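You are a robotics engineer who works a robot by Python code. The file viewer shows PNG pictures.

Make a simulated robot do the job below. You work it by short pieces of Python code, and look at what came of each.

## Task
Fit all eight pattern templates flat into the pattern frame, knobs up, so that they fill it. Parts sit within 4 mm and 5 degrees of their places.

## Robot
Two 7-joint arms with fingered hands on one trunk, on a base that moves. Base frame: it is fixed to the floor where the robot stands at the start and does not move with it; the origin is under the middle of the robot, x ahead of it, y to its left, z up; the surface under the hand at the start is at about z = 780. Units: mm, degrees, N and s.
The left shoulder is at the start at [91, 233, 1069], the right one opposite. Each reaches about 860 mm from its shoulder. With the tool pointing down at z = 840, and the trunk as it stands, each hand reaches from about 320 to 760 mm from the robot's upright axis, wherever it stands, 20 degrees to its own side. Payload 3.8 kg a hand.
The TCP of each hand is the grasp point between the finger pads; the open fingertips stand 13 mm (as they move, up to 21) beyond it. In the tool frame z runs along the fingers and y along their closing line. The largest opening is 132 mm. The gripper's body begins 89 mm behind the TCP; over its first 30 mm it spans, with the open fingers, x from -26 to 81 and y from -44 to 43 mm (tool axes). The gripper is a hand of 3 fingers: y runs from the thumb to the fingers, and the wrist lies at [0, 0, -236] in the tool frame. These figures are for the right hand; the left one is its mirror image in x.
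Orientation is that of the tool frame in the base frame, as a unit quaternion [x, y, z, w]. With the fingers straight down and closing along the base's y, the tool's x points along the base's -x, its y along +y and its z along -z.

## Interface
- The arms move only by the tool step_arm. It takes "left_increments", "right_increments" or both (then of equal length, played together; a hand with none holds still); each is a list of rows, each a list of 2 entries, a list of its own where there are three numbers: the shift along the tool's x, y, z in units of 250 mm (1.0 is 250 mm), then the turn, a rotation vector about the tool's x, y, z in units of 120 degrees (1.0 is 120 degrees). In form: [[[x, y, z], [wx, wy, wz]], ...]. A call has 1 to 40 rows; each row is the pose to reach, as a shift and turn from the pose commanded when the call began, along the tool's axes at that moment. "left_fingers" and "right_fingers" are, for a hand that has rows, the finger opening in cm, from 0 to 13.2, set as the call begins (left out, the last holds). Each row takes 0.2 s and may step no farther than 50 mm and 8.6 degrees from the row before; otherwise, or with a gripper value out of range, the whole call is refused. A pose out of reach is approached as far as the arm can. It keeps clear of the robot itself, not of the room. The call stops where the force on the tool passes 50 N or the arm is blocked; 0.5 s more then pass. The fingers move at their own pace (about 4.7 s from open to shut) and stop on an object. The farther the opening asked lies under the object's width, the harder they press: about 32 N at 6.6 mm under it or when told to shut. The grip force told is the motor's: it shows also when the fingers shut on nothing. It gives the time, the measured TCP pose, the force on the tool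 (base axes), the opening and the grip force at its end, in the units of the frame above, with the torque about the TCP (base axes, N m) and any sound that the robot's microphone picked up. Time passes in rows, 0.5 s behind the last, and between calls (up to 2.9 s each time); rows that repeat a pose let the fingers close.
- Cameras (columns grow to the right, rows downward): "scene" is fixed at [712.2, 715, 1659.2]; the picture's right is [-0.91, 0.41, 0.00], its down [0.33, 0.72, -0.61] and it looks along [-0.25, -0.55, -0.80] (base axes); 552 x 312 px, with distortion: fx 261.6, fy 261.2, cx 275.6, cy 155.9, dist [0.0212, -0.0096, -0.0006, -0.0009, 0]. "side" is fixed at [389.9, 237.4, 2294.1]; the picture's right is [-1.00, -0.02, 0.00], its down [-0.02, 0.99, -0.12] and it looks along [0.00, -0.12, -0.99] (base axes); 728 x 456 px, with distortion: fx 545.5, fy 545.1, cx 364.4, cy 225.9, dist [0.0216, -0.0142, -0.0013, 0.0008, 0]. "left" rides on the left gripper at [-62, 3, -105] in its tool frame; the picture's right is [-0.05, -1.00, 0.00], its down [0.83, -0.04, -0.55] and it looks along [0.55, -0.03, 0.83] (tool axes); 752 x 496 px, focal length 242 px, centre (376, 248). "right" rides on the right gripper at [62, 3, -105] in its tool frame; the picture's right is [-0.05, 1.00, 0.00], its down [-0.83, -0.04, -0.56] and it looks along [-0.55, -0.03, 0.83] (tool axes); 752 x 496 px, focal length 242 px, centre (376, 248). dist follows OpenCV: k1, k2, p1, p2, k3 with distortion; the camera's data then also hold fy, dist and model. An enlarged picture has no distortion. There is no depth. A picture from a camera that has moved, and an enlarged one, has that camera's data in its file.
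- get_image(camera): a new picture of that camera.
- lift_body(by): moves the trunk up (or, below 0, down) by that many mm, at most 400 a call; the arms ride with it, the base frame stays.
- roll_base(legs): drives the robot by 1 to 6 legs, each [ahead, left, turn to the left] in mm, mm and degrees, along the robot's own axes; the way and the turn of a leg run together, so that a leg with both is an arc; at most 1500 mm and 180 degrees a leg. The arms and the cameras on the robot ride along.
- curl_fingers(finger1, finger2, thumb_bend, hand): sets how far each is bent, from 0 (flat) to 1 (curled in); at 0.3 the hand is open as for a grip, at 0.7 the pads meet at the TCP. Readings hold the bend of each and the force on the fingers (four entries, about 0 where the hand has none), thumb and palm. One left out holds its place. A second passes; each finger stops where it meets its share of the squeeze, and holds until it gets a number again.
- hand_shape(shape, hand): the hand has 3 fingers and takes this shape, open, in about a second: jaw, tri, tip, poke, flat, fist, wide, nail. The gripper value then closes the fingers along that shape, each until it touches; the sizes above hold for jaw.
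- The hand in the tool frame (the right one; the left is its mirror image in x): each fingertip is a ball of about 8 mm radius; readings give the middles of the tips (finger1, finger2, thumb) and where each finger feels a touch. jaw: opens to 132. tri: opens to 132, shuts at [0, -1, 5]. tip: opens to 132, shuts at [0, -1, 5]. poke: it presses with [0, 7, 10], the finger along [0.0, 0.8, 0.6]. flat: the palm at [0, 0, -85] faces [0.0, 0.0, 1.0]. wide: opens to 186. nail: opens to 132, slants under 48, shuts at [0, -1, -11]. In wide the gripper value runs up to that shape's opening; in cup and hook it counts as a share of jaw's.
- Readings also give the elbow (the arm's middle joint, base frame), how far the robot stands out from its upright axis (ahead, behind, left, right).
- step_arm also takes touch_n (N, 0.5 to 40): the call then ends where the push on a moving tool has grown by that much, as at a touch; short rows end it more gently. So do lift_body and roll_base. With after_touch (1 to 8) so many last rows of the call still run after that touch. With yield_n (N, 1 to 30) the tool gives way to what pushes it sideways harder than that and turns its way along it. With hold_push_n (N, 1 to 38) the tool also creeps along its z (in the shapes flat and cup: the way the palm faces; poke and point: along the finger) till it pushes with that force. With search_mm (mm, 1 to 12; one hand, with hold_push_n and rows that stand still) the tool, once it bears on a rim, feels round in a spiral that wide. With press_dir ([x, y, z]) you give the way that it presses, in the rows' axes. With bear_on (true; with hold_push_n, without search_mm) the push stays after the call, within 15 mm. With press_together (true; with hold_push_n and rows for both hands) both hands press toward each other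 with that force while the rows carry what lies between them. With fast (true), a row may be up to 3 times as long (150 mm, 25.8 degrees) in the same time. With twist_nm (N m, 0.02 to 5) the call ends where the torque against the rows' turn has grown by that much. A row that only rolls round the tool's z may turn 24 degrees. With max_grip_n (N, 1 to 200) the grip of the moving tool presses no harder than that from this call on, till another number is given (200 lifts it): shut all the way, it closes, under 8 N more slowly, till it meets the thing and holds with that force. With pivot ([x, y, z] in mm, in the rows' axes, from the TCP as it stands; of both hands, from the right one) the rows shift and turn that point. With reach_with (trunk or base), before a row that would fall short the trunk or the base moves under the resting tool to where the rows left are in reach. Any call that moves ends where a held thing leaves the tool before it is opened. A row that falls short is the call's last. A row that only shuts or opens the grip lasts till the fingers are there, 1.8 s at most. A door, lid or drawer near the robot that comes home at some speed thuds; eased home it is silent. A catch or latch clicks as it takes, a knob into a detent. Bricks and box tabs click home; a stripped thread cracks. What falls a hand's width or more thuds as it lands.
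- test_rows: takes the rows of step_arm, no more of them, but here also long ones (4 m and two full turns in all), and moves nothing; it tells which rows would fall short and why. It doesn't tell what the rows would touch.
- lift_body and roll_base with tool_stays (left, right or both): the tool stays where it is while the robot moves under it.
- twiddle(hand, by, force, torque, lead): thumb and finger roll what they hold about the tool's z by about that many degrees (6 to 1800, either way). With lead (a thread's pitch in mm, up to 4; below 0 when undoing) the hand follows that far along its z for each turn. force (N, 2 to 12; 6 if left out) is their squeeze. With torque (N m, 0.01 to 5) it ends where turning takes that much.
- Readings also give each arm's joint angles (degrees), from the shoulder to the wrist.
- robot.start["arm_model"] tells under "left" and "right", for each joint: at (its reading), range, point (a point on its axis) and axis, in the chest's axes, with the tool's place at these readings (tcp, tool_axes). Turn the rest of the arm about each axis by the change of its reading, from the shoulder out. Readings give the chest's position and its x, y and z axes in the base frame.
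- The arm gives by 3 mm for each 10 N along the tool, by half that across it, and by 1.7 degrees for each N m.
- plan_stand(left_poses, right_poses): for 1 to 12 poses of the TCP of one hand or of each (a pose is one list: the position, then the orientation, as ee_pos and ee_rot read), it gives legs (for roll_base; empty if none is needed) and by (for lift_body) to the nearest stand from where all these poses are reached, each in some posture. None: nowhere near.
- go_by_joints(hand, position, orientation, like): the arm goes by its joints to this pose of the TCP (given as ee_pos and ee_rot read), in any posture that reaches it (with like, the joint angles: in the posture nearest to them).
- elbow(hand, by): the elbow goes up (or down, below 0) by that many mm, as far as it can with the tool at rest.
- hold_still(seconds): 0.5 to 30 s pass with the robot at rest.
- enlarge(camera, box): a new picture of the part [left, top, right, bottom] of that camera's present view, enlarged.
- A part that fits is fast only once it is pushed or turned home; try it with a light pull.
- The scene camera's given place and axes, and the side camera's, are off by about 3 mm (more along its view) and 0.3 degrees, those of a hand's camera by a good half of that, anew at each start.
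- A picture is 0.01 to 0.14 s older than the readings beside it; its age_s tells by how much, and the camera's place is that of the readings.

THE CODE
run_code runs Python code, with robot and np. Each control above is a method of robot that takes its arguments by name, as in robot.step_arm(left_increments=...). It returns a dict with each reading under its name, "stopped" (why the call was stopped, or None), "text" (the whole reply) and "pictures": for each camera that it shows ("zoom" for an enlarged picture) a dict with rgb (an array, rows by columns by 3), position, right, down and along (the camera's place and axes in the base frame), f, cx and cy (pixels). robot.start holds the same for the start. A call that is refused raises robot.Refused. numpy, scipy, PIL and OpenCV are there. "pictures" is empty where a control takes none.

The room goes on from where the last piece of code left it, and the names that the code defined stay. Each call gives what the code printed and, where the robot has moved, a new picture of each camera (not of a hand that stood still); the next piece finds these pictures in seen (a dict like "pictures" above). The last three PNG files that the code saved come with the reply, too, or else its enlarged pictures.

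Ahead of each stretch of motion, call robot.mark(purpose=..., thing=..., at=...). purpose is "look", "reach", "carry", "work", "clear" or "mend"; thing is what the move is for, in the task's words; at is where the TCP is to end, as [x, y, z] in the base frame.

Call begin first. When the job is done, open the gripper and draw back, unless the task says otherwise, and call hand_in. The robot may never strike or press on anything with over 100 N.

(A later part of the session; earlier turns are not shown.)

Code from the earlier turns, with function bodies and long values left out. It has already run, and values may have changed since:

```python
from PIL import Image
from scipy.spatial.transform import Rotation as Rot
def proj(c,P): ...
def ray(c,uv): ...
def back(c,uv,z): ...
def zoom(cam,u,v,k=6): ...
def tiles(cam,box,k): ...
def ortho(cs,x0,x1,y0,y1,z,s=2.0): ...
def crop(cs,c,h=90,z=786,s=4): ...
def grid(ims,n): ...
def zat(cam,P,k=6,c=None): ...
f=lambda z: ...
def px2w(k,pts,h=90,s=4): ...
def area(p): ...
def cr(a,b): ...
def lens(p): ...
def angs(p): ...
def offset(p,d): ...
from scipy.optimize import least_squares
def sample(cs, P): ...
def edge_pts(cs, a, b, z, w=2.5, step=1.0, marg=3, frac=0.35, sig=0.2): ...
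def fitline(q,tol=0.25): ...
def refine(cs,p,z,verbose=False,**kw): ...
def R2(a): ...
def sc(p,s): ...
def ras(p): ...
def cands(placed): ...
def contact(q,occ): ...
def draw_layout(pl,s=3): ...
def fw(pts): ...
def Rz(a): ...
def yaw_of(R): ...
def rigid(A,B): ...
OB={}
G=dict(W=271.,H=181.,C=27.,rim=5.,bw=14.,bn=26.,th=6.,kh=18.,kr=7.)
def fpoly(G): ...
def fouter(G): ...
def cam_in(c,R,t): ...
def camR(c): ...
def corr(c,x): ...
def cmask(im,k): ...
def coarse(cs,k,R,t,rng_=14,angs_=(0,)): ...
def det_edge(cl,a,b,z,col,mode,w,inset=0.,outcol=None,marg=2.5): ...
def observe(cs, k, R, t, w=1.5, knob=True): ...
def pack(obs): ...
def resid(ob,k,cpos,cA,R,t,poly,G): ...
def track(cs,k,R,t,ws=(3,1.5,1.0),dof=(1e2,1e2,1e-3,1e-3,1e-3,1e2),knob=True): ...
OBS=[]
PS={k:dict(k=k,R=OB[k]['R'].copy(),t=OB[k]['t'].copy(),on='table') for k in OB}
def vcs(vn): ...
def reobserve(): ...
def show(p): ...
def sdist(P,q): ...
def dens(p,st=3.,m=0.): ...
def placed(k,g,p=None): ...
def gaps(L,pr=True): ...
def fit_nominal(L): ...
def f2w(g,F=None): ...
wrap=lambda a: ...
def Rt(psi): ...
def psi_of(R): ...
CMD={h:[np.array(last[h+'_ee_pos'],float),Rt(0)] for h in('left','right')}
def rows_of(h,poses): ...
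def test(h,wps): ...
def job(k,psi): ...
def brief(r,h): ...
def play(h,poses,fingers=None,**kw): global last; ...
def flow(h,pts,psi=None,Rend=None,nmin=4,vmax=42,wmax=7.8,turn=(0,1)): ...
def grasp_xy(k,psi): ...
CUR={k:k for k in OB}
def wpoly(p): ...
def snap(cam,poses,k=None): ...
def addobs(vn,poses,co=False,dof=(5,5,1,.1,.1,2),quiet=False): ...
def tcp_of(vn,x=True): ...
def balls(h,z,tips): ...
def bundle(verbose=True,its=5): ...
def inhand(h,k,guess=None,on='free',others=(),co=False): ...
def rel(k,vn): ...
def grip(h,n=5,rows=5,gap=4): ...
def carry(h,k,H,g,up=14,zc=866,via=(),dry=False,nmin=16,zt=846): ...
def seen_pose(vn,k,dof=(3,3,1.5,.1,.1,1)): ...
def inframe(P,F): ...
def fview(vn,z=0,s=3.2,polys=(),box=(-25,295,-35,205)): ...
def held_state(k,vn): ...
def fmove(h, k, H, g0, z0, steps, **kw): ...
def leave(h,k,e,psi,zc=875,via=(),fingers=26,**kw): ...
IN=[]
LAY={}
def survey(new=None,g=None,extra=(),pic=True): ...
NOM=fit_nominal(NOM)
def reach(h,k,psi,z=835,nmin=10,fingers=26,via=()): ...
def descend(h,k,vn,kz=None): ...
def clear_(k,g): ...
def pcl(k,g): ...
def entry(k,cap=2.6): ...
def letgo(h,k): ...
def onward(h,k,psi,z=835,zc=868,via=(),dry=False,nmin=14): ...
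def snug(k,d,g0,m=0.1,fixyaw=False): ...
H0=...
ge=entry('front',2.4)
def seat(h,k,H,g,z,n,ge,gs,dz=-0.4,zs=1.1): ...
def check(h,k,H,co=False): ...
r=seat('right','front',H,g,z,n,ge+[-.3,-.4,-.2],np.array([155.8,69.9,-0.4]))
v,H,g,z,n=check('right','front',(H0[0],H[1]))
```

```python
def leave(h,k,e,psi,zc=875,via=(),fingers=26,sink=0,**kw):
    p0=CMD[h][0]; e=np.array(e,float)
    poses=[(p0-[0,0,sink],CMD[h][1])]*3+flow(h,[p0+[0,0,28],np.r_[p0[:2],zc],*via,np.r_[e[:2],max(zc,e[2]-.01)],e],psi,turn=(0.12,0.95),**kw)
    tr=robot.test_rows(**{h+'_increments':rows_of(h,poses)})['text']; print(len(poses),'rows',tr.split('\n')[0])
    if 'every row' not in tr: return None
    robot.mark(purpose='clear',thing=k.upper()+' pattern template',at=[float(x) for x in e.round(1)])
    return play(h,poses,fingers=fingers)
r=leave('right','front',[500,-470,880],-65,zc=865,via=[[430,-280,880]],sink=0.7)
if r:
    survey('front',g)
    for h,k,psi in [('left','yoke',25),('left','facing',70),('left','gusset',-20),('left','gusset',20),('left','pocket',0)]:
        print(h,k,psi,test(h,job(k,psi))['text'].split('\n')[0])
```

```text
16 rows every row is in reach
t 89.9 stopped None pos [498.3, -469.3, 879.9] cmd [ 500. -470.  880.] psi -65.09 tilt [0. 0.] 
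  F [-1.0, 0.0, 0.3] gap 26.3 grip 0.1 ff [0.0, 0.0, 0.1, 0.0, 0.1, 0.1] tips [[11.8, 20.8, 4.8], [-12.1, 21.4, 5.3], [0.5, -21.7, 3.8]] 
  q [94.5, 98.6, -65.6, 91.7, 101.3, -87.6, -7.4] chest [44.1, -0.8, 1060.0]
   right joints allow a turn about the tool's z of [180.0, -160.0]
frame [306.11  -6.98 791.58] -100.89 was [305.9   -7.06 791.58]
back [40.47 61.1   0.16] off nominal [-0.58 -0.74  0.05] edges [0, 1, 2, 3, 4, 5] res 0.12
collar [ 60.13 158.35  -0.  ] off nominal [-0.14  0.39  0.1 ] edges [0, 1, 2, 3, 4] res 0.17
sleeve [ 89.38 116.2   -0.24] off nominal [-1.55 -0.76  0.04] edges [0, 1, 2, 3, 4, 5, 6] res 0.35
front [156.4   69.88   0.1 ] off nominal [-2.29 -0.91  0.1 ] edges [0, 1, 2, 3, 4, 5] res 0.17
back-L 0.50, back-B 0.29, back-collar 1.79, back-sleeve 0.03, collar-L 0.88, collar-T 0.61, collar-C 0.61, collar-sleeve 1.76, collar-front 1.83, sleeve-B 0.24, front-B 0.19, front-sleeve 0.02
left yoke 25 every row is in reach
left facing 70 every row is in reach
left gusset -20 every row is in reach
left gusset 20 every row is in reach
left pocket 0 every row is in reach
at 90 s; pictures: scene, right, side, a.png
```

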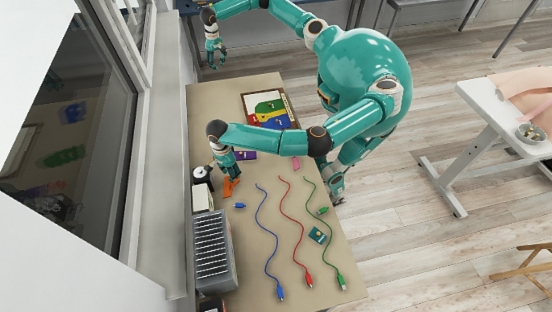

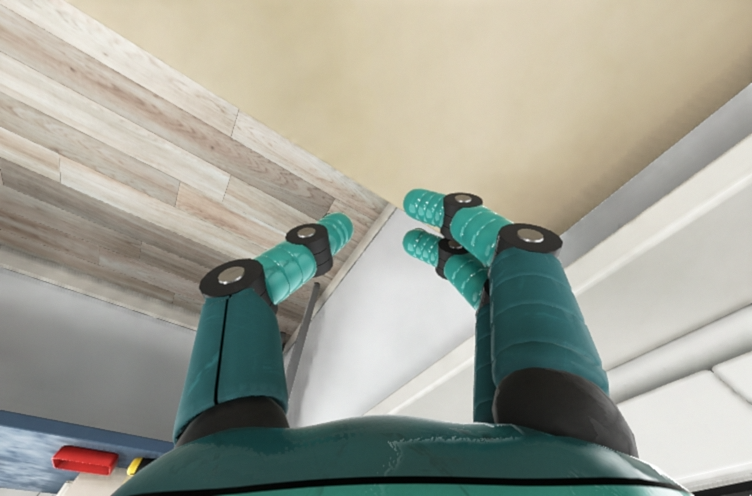

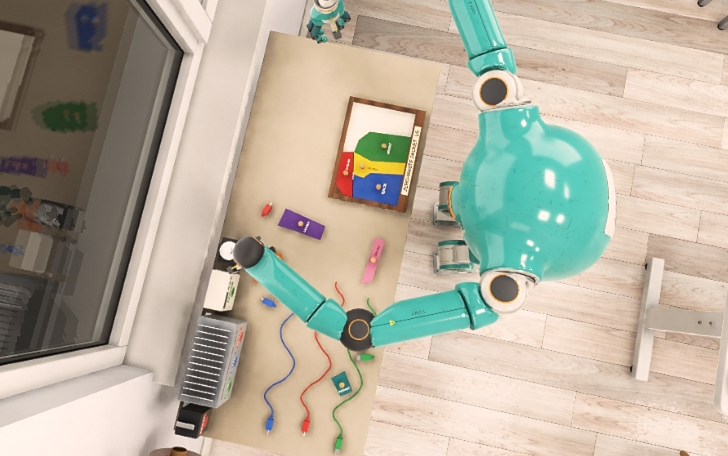

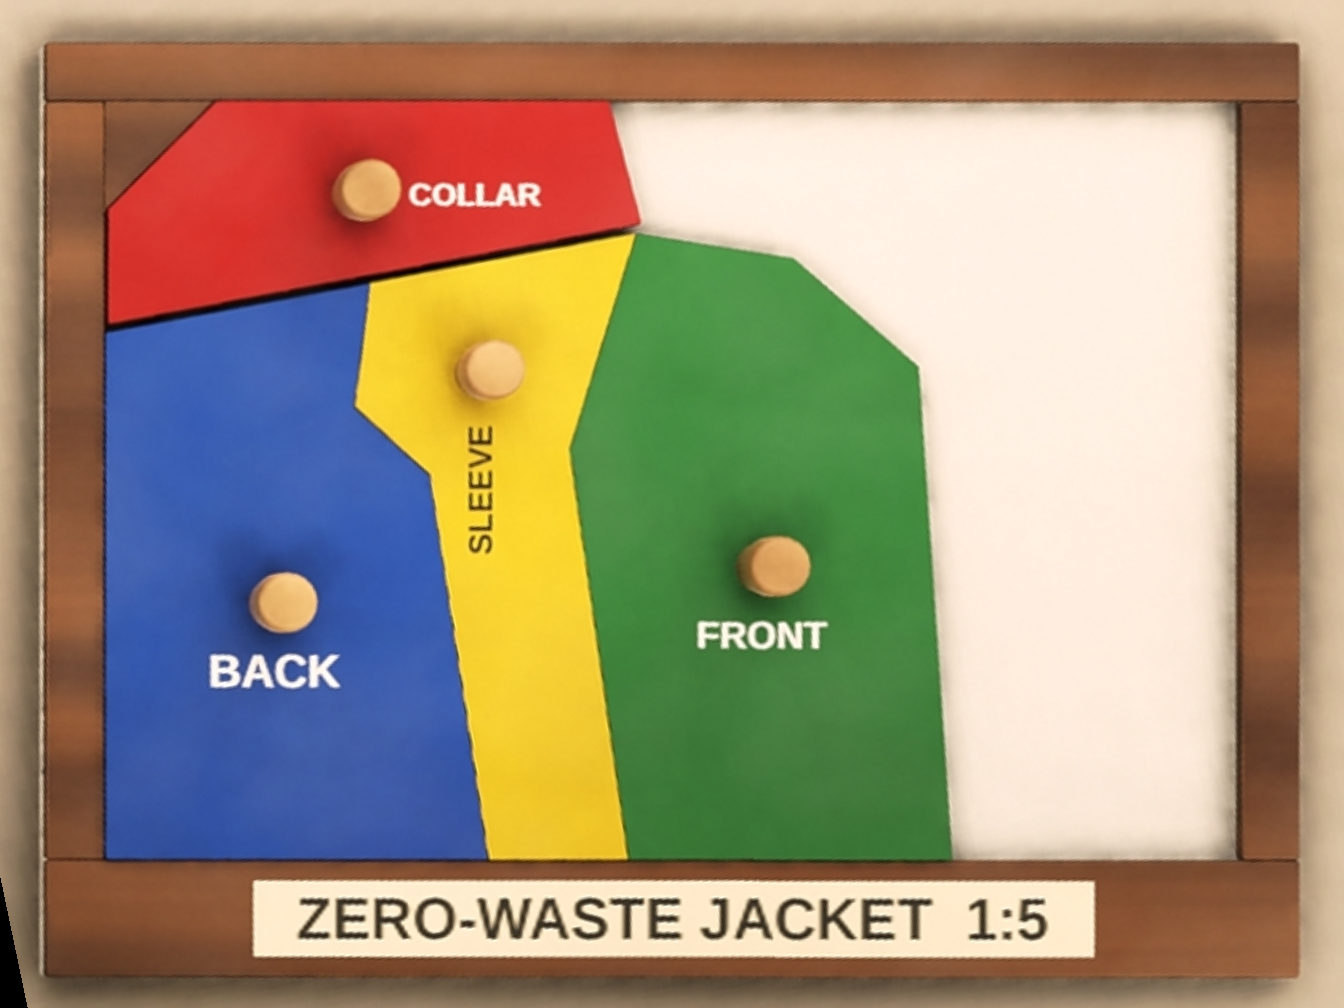

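```python
v=snap('left',['yoke']); addobs(v,['yoke'])
robot.mark(purpose='reach',thing='YOKE pattern template',at=[*map(float,CMD['left'][0][:2].round(1)),802.])
r=descend('left','yoke',v)
if r['stopped'] is None:
    r=grip('left',n=6.5,rows=4,gap=3.6)
    v=inhand('left','yoke',on='table'); H=rel('yoke',v); H0=H
Image.fromarray(zoom('left',375,235,4)['rgb']).save('a.png')
```

```text
left32 camera in tool [ -61.88    2.36 -105.48] [55.3  -2.95 83.27] [ -5.28 -99.86  -0.04]
left32 yoke [652.28 150.71 786.32] -111.05 [-0.01 -0.  ] n 31 res 0.18
step [ -0.24  -0.75 -34.29]
t 91.9 stopped None pos [651.8, 148.0, 801.5] cmd [652.21 148.7  800.71] psi 24.96 tilt [0.11 0.02] 
  F [-0.2, -0.4, 0.5] gap 25.3 grip 0.1 ff [0.0, 0.0, 0.0, 0.1, 0.0, 0.1] tips [[-12.1, 20.2, 5.4], [12.0, 19.1, 5.5], [0.0, -21.8, 4.8]] 
  q [111.4, 43.9, -79.1, 59.1, -86.9, 84.8, -25.5] chest [44.1, -0.8, 1060.0]
   left joints allow a turn about the tool's z of [140.0, -200.0]
t 93.8 stopped None pos [651.8, 148.0, 801.6] cmd [652.21 148.7  800.71] psi 24.96 tilt [0.11 0.02] 
  F [0.5, -0.1, 0.2] gap 7.2 grip 6.5 ff [2.7, 2.7, 0.1, 0.1, 4.2, 0.0] tips [[-11.7, 9.5, 5.5], [11.9, 9.7, 4.9], [-0.5, -10.8, 3.5]] 
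  q [111.4, 43.9, -79.1, 59.1, -86.9, 84.8, -25.5] chest [44.1, -0.8, 1060.0]
   left_mean force [0.05, 0.0, 0.05]
   left_touch [[-5.5, 6.1, 5.4], [6.2, 5.9, 5.3], [0.1, -4.3, 4.1]]
   right_mean force [0.03, -0.03, -0.03]
   left joints allow a turn about the tool's z of [140.0, -200.0]
left33 camera in tool [ -63.62    3.97 -105.18] [55.46 -2.92 83.15] [ -5.26 -99.87   0.01]
yoke_27 [652.01 151.39 786.35] -110.85 normal [-0.08 -0.01] edges [0, 2, 3, 4, 5] res 0.12
in tool [-0.07  2.26 15.48] normal [0.01 0.06] yaw -135.87
at 94 s; pictures: scene, left, side, a.png
```

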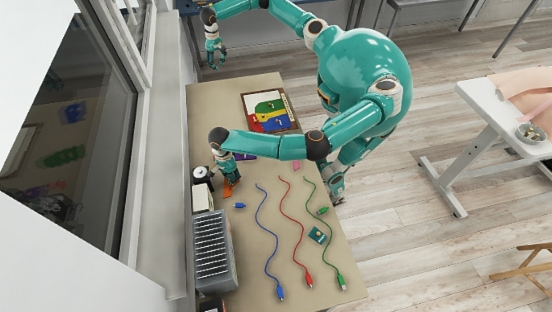

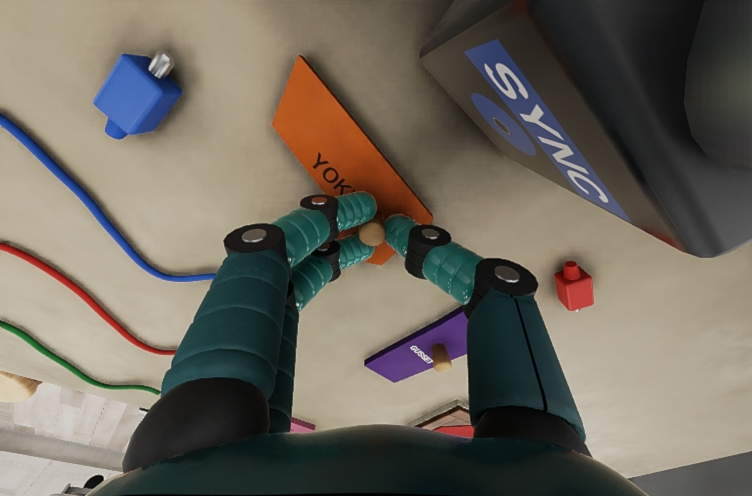

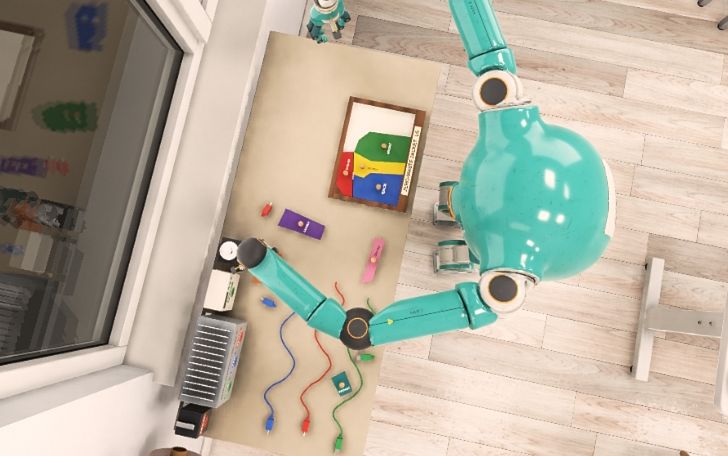

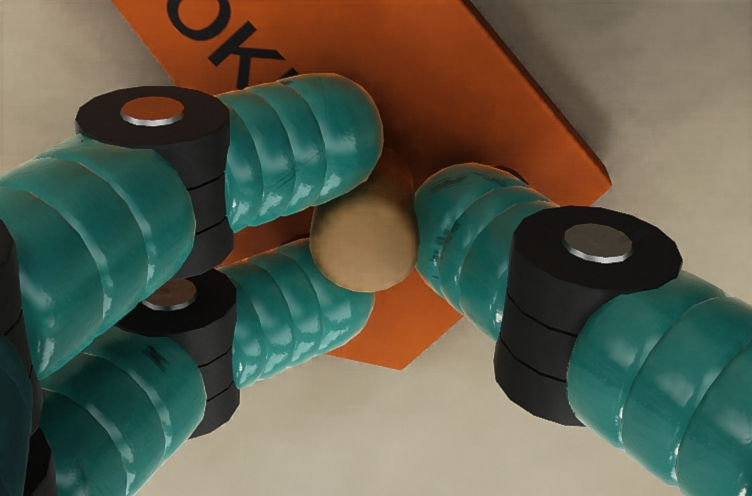

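```python
ge=entry('yoke',1.8)
r=carry('left','yoke',H,ge,up=15,zc=868,nmin=19)
v,H,g,z,n=check('left','yoke',H,co=True)
```

```text
yoke [197.39 153.83  -0.  ] {'T': 1.96, 'collar': 3.76, 'sleeve': 5.83, 'front': 1.8}
19 rows, psi 35.0 every row is in reach
t 98.1 stopped None pos [421.4, -232.1, 823.2] cmd [ 421.07 -231.76  823.12] psi 35.17 tilt [ 0.32 -0.26] 
  F [-0.4, 0.2, 0.2] gap 6.1 grip 6.3 ff [3.1, 3.0, 0.0, 0.0, 4.3, 0.1] tips [[-11.7, 9.5, 5.5], [11.9, 9.7, 4.9], [-0.5, -10.8, 3.5]] 
  q [126.4, 0.1, -80.2, 58.8, -84.8, 85.3, 30.2] chest [44.1, -0.8, 1060.3]
   left_touch [[-5.7, 5.8, 4.8], [5.9, 6.2, 5.2], [0.5, -3.7, 4.4]]
   left joints allow a turn about the tool's z of [200.0, -140.0]
left34 camera in tool [ -62.78    3.86 -106.9 ] [55.4  -2.57 83.21] [ -5.15 -99.86   0.34]
yoke_28 [ 420.45 -229.53  809.38] -101.71 normal [-1.49  1.87] edges [0, 2, 3, 4, 5] res 0.19
left34 frame [306.89  -6.72 792.24] -100.87 [-0. -0.] n 10 res 0.1
in tool [ 0.12  1.64 15.7 ] normal [0.03 2.25] yaw -136.88
yoke level pose [197.05 153.19  -0.84] height 16.13 lean [-1.57 -1.82]
yoke [197.37 153.56  -0.84] {'T': 1.17, 'collar': 3.95, 'sleeve': 5.96, 'front': 1.98}
at 98 s; pictures: scene, left, side, a.png
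```

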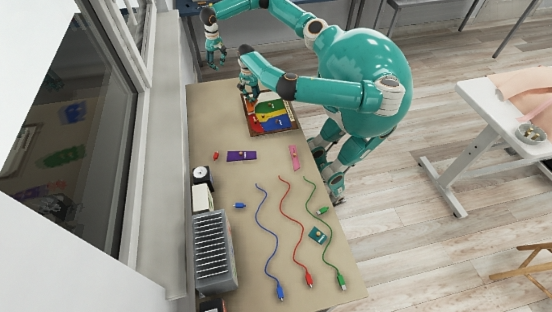

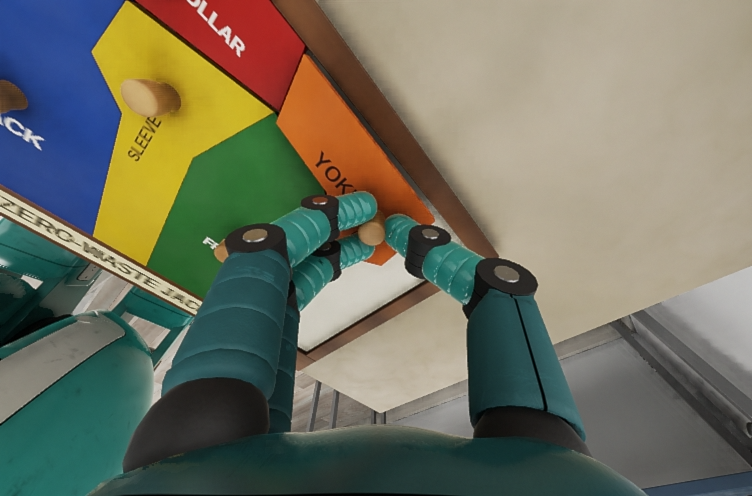

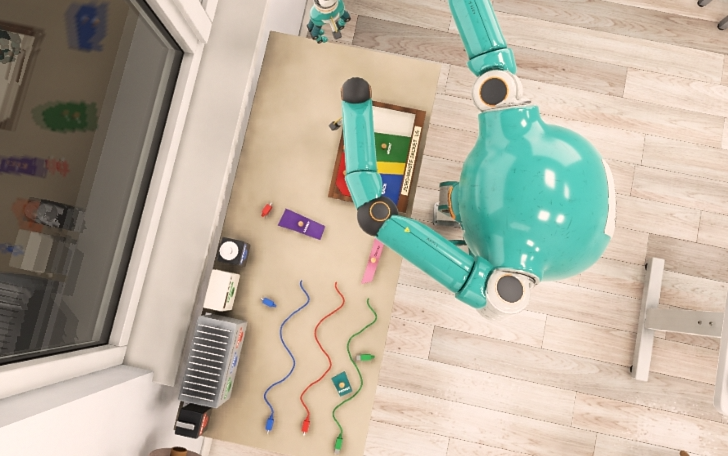

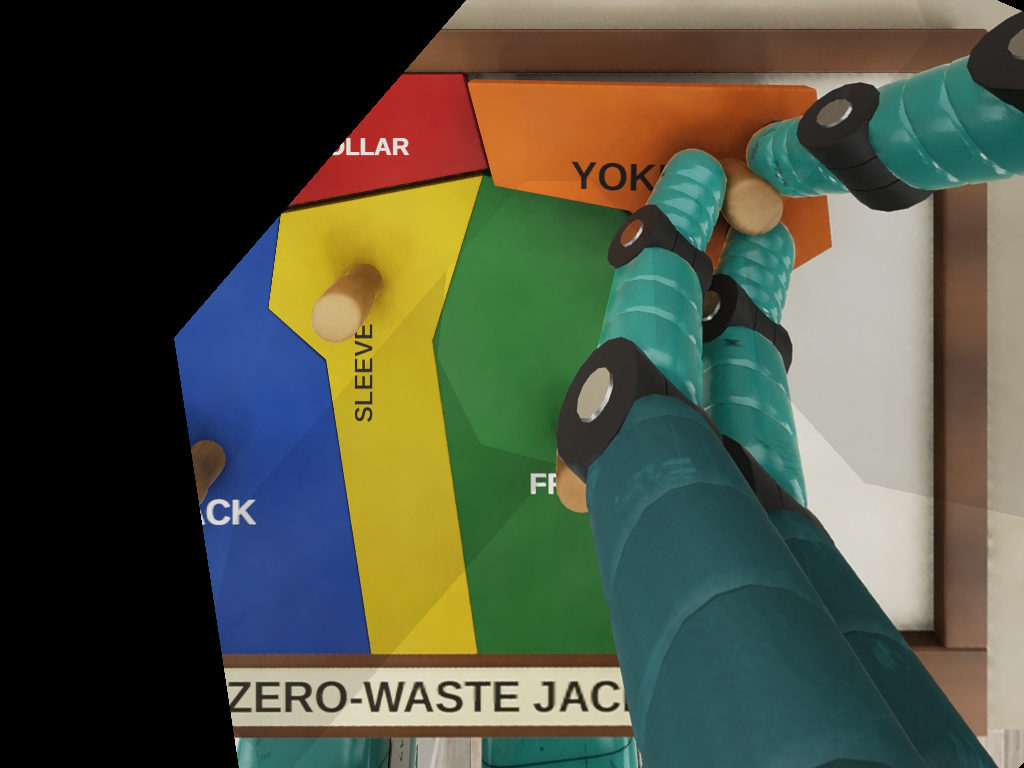

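```python
gs=snug('yoke',np.array([-1,.6]),ge,0.2,True)
r=seat('left','yoke',H,g,z,n,ge,gs+[-.7,0,0])
v,H,g,z,n=check('left','yoke',H)
```

```text
yoke [193.22 155.59  -0.01] {'T': 0.2, 'collar': 0.2, 'sleeve': 3.37, 'front': 2.86}
t 100.9 stopped None pos [423.9, -228.0, 807.1] cmd [ 424.3  -227.75  806.59] psi 35.89 tilt [ 0.14 -0.07] 
  F [-1.1, -1.5, 0.5] gap 5.5 grip 6.5 ff [2.6, 3.8, 0.1, 0.0, 4.0, 0.0] tips [[-11.7, 9.5, 5.5], [11.9, 9.7, 4.9], [-0.2, -11.6, 4.8]] 
  q [124.8, 0.3, -81.3, 59.0, -85.6, 84.0, 30.7] chest [43.8, -0.9, 1060.3]
   left_touch [[-6.5, 6.0, 5.0], [5.8, 6.0, 5.3], [-0.1, -3.7, 3.6]]
   left joints allow a turn about the tool's z of [200.0, -140.0]
left35 camera in tool [ -63.65    2.9  -106.83] [55.44 -3.1  83.17] [ -5.3  -99.85  -0.2 ]
yoke_29 [ 423.91 -225.97  793.26] -100.93 normal [ 0.59 -1.21] edges [0, 2, 3, 4, 5] res 0.23
left35 frame [305.65  -8.33 791.23] -100.94 [ 0.   -0.01] n 6 res 0.04
in tool [ 0.41  2.29 15.7 ] normal [ 0.19 -1.53] yaw -136.9
yoke level pose [191.45 157.64  -0.  ] height 1.08 lean [1.07 0.81]
yoke [191.23 157.48  -0.  ] {'T': -1.7, 'collar': -1.23, 'sleeve': 4.75, 'front': 3.24}
at 101 s; pictures: scene, left, side, a.png
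```

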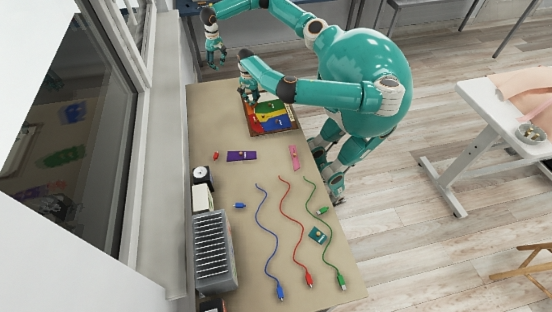

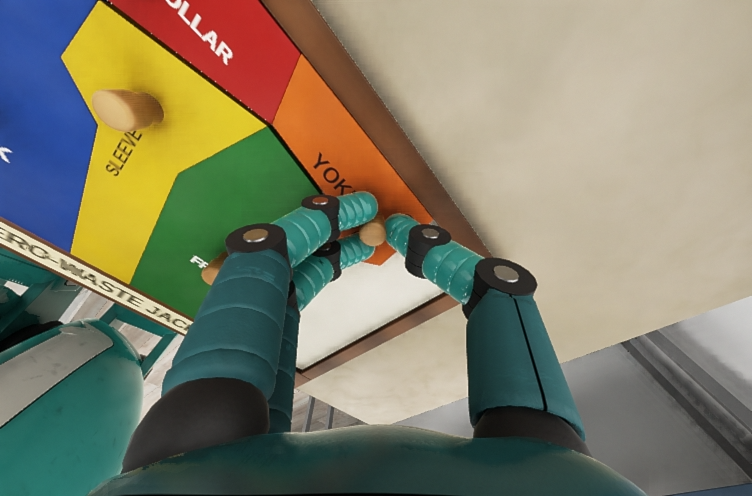

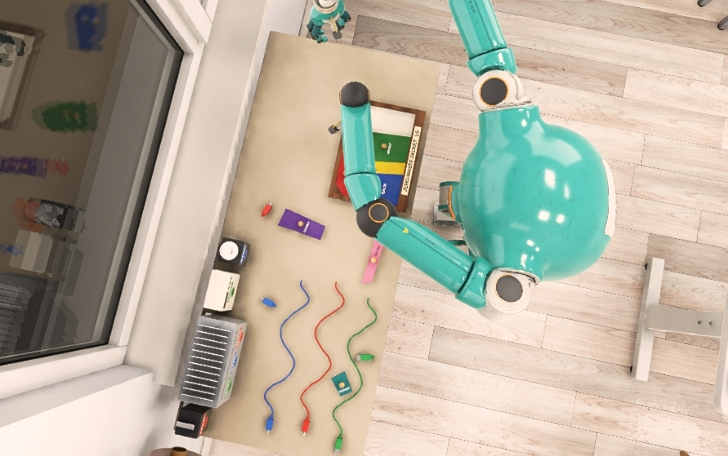

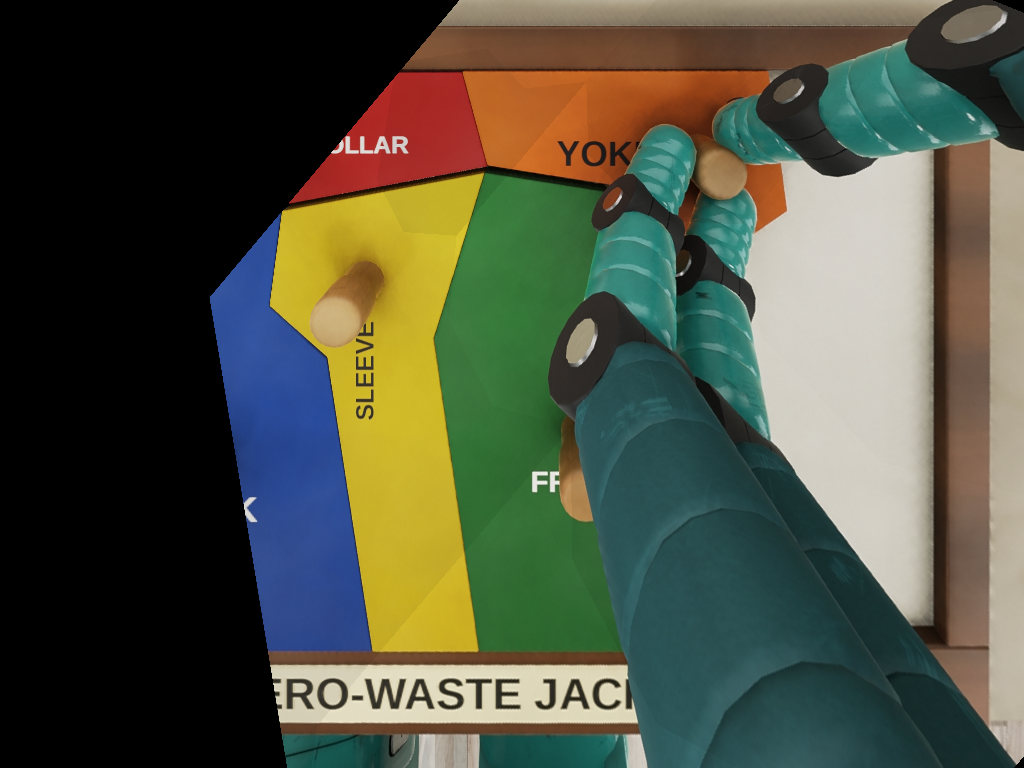

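```python
OBS[:]=[o for o in OBS if o['v']!=v]
letgo('left','yoke'); r=onward('left','facing',65)
survey('yoke',gs)
v=snap('left',['facing']); addobs(v,['facing'])
```

```text
t 101.9 stopped None pos [425.1, -226.6, 806.4] cmd [ 424.3  -227.75  806.59] psi 35.89 tilt [ 0.14 -0.07] 
  F [0.1, -0.1, 0.0] gap 25.1 grip 0.1 ff [0.0, 0.0, 0.0, 0.0, 0.0, 0.1] tips [[-12.2, 21.3, 5.0], [11.7, 21.1, 5.2], [-0.1, -22.1, 4.1]] 
  q [124.7, 0.3, -81.4, 59.0, -85.7, 83.9, 30.7] chest [44.0, -0.8, 1060.3]
   left_mean force [-0.69, -0.53, 0.65]
   right_mean force [0.02, -0.15, 0.16]
   left joints allow a turn about the tool's z of [200.0, -140.0]
14 rows every row is in reach
t 104.9 stopped None pos [372.4, 145.0, 835.8] cmd [371.73 144.63 835.  ] psi 64.84 tilt [ 0.12 -0.19] 
  F [0.3, 0.1, 0.4] gap 24.9 grip 0.0 ff [0.1, 0.0, 0.0, 0.0, 0.0, 0.1] tips [[-12.2, 21.3, 5.0], [12.0, 20.3, 5.5], [-0.1, -22.1, 4.1]] 
  q [112.9, 70.8, -79.0, 134.7, -86.3, 81.7, 63.9] chest [44.3, -0.9, 1059.5]
   left joints allow a turn about the tool's z of [230.0, -100.0]
frame [306.1   -6.99 791.58] -100.89 was [305.9   -7.06 791.58]
back [40.47 61.11  0.17] off nominal [-0.58 -0.74  0.06] edges [0, 1, 2, 3, 4, 5] res 0.12
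collar [ 59.83 158.16   0.  ] off nominal [-0.44  0.2   0.11] edges [0, 1, 2, 3, 4] res 0.19
sleeve [ 89.37 116.2   -0.25] off nominal [-1.55 -0.76  0.03] edges [0, 1, 2, 3, 4, 5, 6] res 0.35
front [156.39  69.87   0.11] off nominal [-2.3  -0.92  0.11] edges [0, 1, 2, 3, 4, 5] res 0.17
yoke [192.6  155.18  -0.2 ] off nominal [-1.59  0.55 -0.2 ] edges [0, 1, 2, 3, 4, 5] res 0.18
back-L 0.50, back-B 0.30, back-collar 1.65, back-sleeve 0.03, collar-L 0.58, collar-T 0.80, collar-C 0.53, collar-sleeve 1.62, collar-front 1.72, collar-yoke -0.07, sleeve-B 0.24, sleeve-yoke 2.96, front-B 0.17, front-sleeve 0.03, front-yoke 2.46, yoke-T 0.36
left36 camera in tool [ -61.46    3.32 -105.74] [55.37 -2.85 83.22] [ -5.12 -99.87  -0.01]
left36 facing [370.44 145.08 786.68] -21.12 [0. 0.] n 29 res 0.27
at 105 s; pictures: scene, left, side, a.png
```

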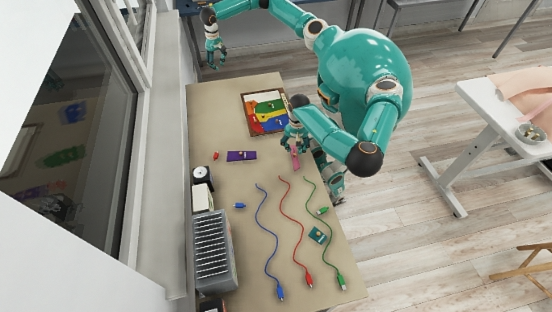

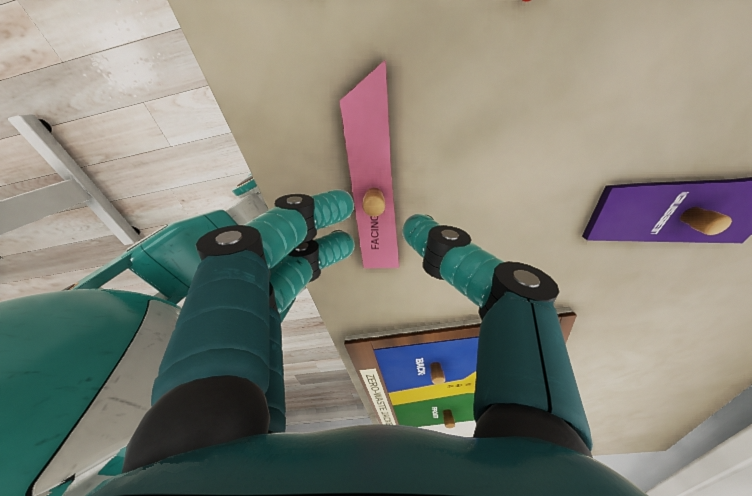

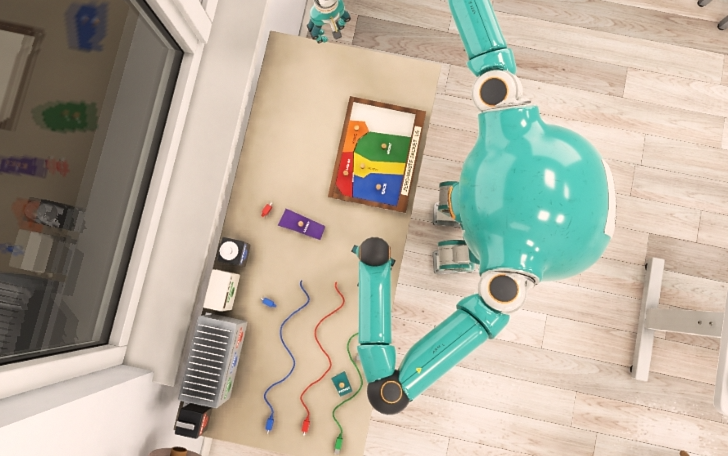

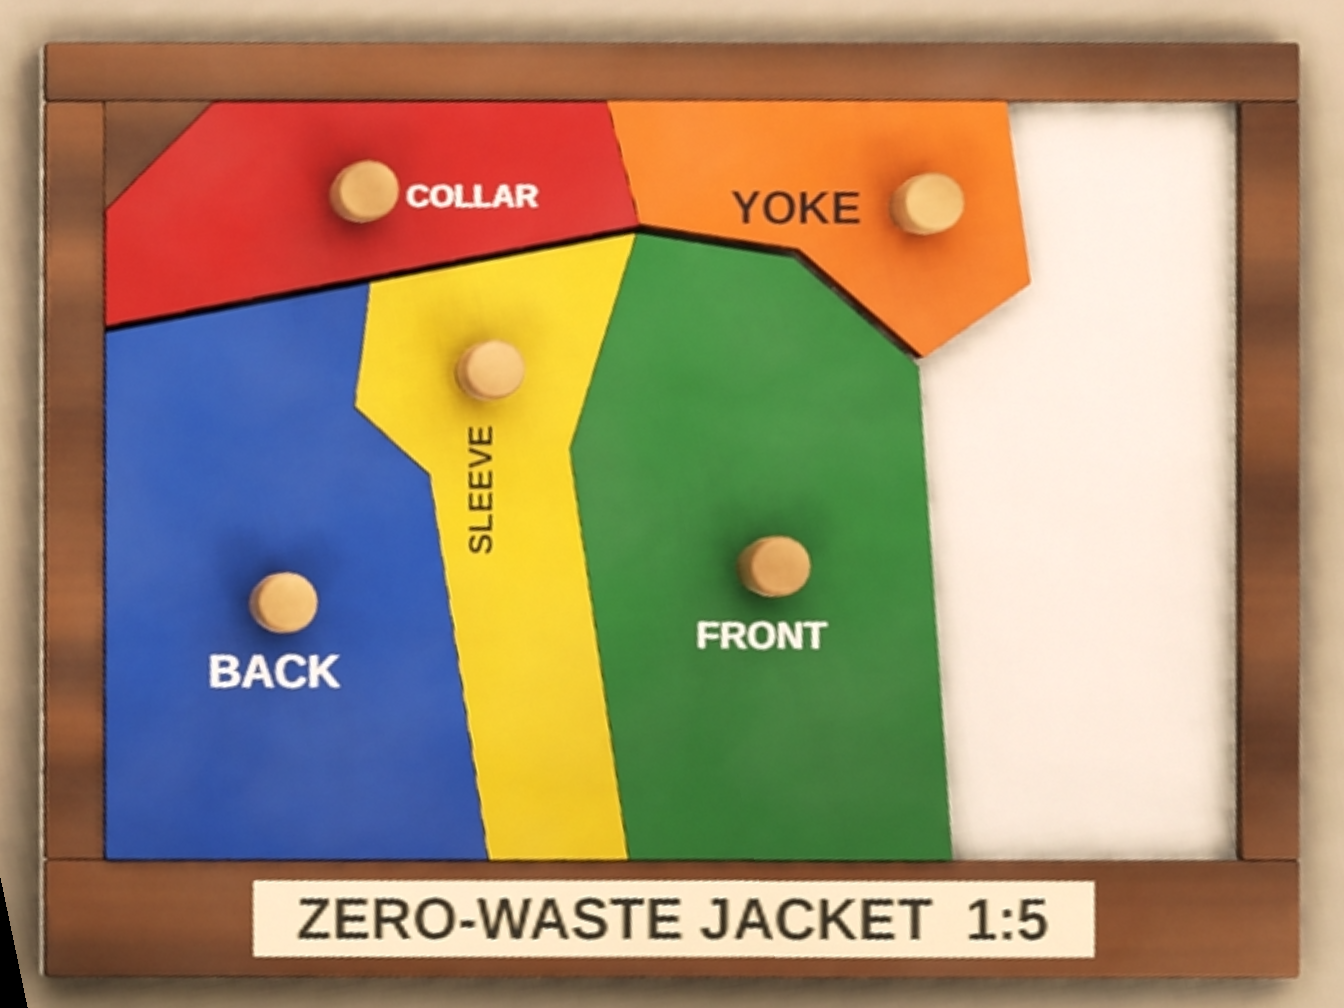

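```python
bundle(); NOM=fit_nominal(NOM); survey(pic=False)
def seen_frame(vn):
    cs=vcs(vn); c=cs[0]; A=camR(c); F0=PS['frame']; x=np.zeros(6); dof=np.array([3,3,1.2,.1,.1,.3])
    ps=lambda x:dict(R=Rot.from_rotvec(np.radians(x[3:])).as_matrix()@F0['R'],t=F0['t']+x[:3])
    for w in (3,1.5,1.0):
        F=ps(x); obs={'frame':pack(observe(cs,'frame',F['R'],F['t'],w))}
        for k in IN: obs[k]=pack([o for o in observe(cs,k,*f2w(LAY[k],F),min(w,1.5)) if o['kind'] in('top','knob')])
        obs={k:o for k,o in obs.items() if len(o['sig'])}
        def rr(x): F=ps(x); return {k:resid(o,k,c['position'],A,*((F['R'],F['t']) if k=='frame' else f2w(LAY[k],F)),OB[k].get('poly'),G) for k,o in obs.items()}
        x=least_squares(lambda x:np.r_[np.concatenate([r/np.hypot(obs[k]['sig'],0.15) for k,r in rr(x).items()]),x/dof],x,loss='soft_l1').x
    print('frame shift',x,{k:(len(r),round(float(np.median(np.abs(r))),2)) for k,r in rr(x).items()}); return ps(x)
def held_state(k,vn):
    F=seen_frame(vn); g,z,n=inframe(PS[CUR[k]],F); g=g+np.r_[np.radians(n)*11.5,0]; print(k,'level pose',g,'height',round(float(z),2),'lean',n); return g,z,n
r=descend('left','facing',v)
if r['stopped'] is None:
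    r=grip('left',n=6.5,rows=4,gap=3.6)
    v=inhand('left','facing',on='table'); H=rel('facing',v); H0=H
Image.fromarray(zoom('left',375,235,4)['rgb']).save('a.png')
```

```text
median res 0.2 outliers 9 1707
{'W': (271.16, 0.24), 'H': (181.28, 0.17), 'C': (26.38, 0.11), 'rim': (4.51, 0.05), 'bw': (13.69, 0.06), 'bn': (27.54, 0.09), 'th': (5.54, 0.07), 'kh': (17.24, 0.08), 'kr': (6.82, 0.03), 'tz': (781.31, 0.56), 'base': (5.99, 0.16)}
side [-2.07 -0.44 -2.38  0.12 -0.03  0.1 ] [1.81 1.4  1.25 0.05 0.07 0.05]
scene [-0.64 -2.42 -4.18 -0.23 -0.16 -0.24] [0.81 0.61 1.03 0.03 0.04 0.04]
right [-1.69  2.06 -2.64 -0.15  0.23 -0.07] [0.26 0.3  0.55 0.04 0.05 0.05]
left [-1.18  0.53 -0.56 -0.06  0.07 -0.08] [0.25 0.3  0.54 0.04 0.05 0.05]
gap [0.9  1.11] rms 0.038228256040437766
frame [306.4   -6.58 791.81] -100.83 was [306.43  -6.63 791.81]
back [40.45 61.2   0.08] off nominal [-0.63 -0.62 -0.06] edges [0, 1, 2, 3, 4, 5] res 0.12
collar [ 59.88 158.2   -0.05] off nominal [-0.37  0.3  -0.02] edges [0, 1, 2, 3, 4] res 0.16
sleeve [ 89.42 116.21  -0.34] off nominal [-1.36 -0.7  -0.1 ] edges [0, 1, 2, 3, 4, 5, 6] res 0.31
front [156.31  69.92   0.02] off nominal [-2.25 -0.85 -0.01] edges [0, 1, 2, 3, 4, 5] res 0.16
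yoke [192.69 155.33  -0.22] off nominal [-1.4   0.51 -0.2 ] edges [0, 1, 2, 3, 4, 5] res 0.15
back-L 0.40, back-B 0.38, back-collar 1.65, back-sleeve 0.06, collar-L 0.60, collar-T 0.76, collar-C 0.45, collar-sleeve 1.62, collar-front 1.65, collar-yoke 0.01, sleeve-B 0.29, sleeve-yoke 2.79, front-B 0.25, front-sleeve 0.00, front-yoke 2.46, yoke-T 0.35
step [  0.01   0.02 -33.42]
t 106.7 stopped None pos [372.2, 144.1, 802.1] cmd [371.74 144.65 801.58] psi 64.84 tilt [ 0.16 -0.04] 
  F [0.4, 0.7, -0.1] gap 24.9 grip 0.1 ff [0.0, 0.1, 0.1, 0.1, 0.1, 0.0] tips [[-12.2, 21.3, 5.0], [12.0, 20.3, 5.5], [-0.1, -22.1, 4.1]] 
  q [108.8, 68.9, -81.3, 134.2, -92.2, 79.8, 64.9] chest [44.2, -0.8, 1059.6]
   left joints allow a turn about the tool's z of [230.0, -100.0]
t 108.7 stopped None pos [372.2, 144.1, 802.3] cmd [371.74 144.65 801.58] psi 64.84 tilt [ 0.16 -0.04] 
  F [-0.4, -0.4, -0.7] gap 5.2 grip 4.5 ff [2.4, 3.2, 0.0, 0.0, 3.0, 0.0] tips [[-11.8, 9.4, 5.3], [11.8, 12.0, 4.6], [0.3, -10.2, 3.3]] 
  q [108.9, 69.0, -81.3, 134.3, -92.2, 79.8, 64.8] chest [44.2, -0.8, 1059.6]
   left_mean force [0.01, -0.03, 0.13]
   left_touch [[-5.7, 7.6, 4.7], [7.1, 7.5, 4.8], [0.0, -3.3, 3.9]]
   right_mean force [-0.06, -0.15, -0.12]
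   left joints allow a turn about the tool's z of [230.0, -100.0]
left37 camera in tool [ -62.37    2.79 -106.67] [55.5  -2.9  83.13] [ -5.04 -99.87  -0.12]
facing_30 [369.38 145.55 788.29] -17.25 normal [-0.05  0.07] edges [0, 1, 2, 3, 4] res 0.28
in tool [ 0.13  3.68 15.74] normal [-0.01 -0.1 ] yaw -82.02
at 109 s; pictures: scene, left, side, a.png
```

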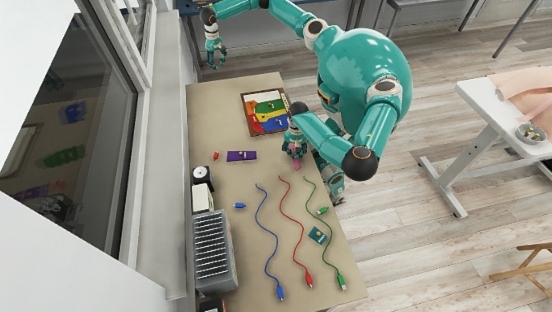

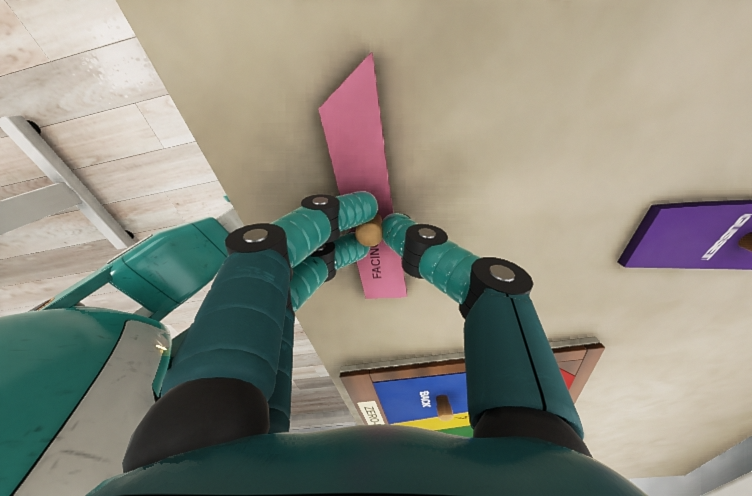

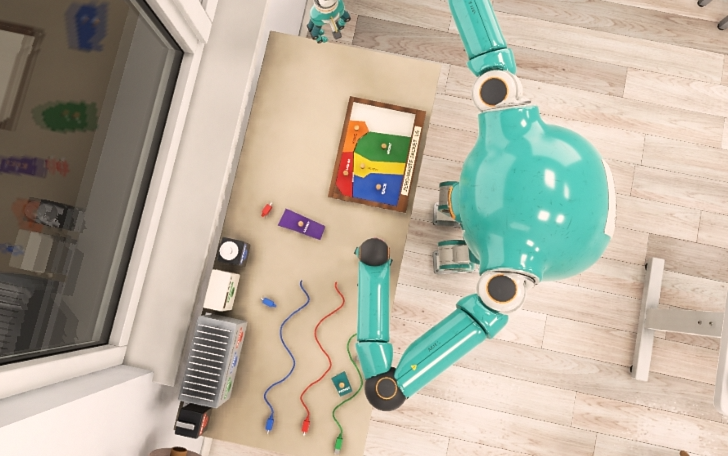

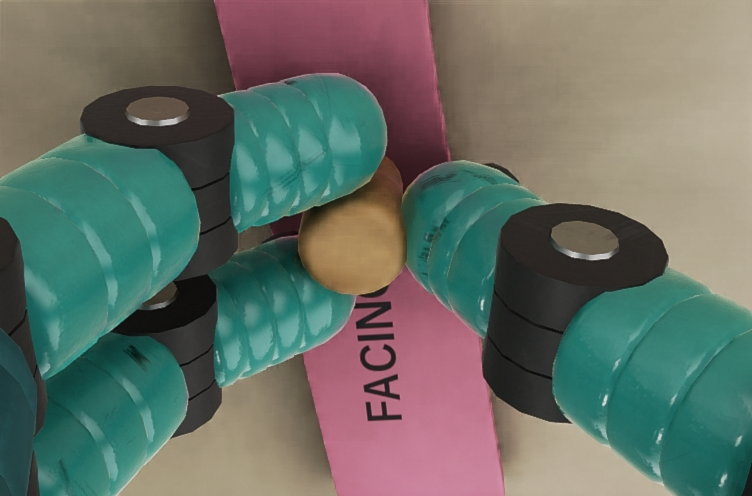

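```python
ge=entry('facing',2.2)
r=carry('left','facing',H,ge,up=14,zc=864,nmin=19)
v,H,g,z,n=check('left','facing',H,co=True)
o=[o for o in OBS if o['pose']==CUR['facing']][0]; c=vcs(v)[0]; P=PS[CUR['facing']]
print([(a,int(b),round(float(x),2)) for a,b,x in zip(o['ob']['kind'].tolist(),o['ob']['i'],resid(o['ob'],'facing',c['position'],camR(c),P['R'],P['t'],OB['facing']['poly'],G))])
```

```text
facing [216.82  64.3    0.06] {'B': 2.36, 'front': 5.27, 'yoke': 2.23}
19 rows, psi -18.6 every row is in reach
t 113.0 stopped None pos [328.1, -234.8, 822.5] cmd [ 327.64 -235.22  822.63] psi -18.42 tilt [ 0.09 -0.13] 
  F [-0.2, 0.4, -0.7] gap 4.4 grip 3.3 ff [1.9, 3.0, 0.0, 0.0, 2.2, 0.0] tips [[-11.8, 9.4, 5.3], [11.8, 11.3, 5.3], [0.3, -10.2, 3.3]] 
  q [126.9, -0.1, -79.1, 76.0, -86.0, 84.9, -5.7] chest [44.1, -0.8, 1060.3]
   left_touch [[-5.8, 6.6, 4.9], [6.1, 8.2, 5.2], [-0.8, -2.9, 3.5]]
   left joints allow a turn about the tool's z of [160.0, -180.0]
left38 camera in tool [ -62.48    2.52 -106.56] [55.48 -2.82 83.15] [ -5.17 -99.87   0.06]
facing_31 [ 328.83 -232.13  808.67] -99.12 normal [1.7 1.4] edges [0, 1, 2, 3, 4] res 0.45
left38 frame [306.44  -7.44 791.41] -100.9 [0.01 0.02] n 8 res 0.01
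in tool [ 0.54  3.39 15.45] normal [-1.24  1.86] yaw -80.7
frame shift [ 0.09 -0.81 -0.39 -0.    0.01 -0.02] {'frame': (8, 0.05), 'back': (31, 0.1), 'collar': (4, 0.08), 'sleeve': (25, 0.06), 'front': (19, 0.07), 'yoke': (10, 0.03)}
facing level pose [216.1   64.61   1.77] height 16.16 lean [-1.68  1.39]
facing [216.44  64.33   1.77] {'B': 2.13, 'front': 3.27, 'yoke': 0.62}
[('top', 0, -0.0), ('top', 0, 0.03), ('top', 1, -0.05), ('top', 1, 0.02), ('mid', 2, 0.27), ('mid', 2, -0.3), ('mid', 3, 0.04), ('mid', 3, 0.03), ('top', 4, -0.01), ('top', 4, 0.02), ('knob', 0, -0.5), ('knob', 0, 1.75), ('knob', 0, 2.1), ('knob', 0, 0.8), ('knob', 0, -0.65), ('knob', 0, -0.6)]
at 113 s; pictures: scene, left, side, a.png
```

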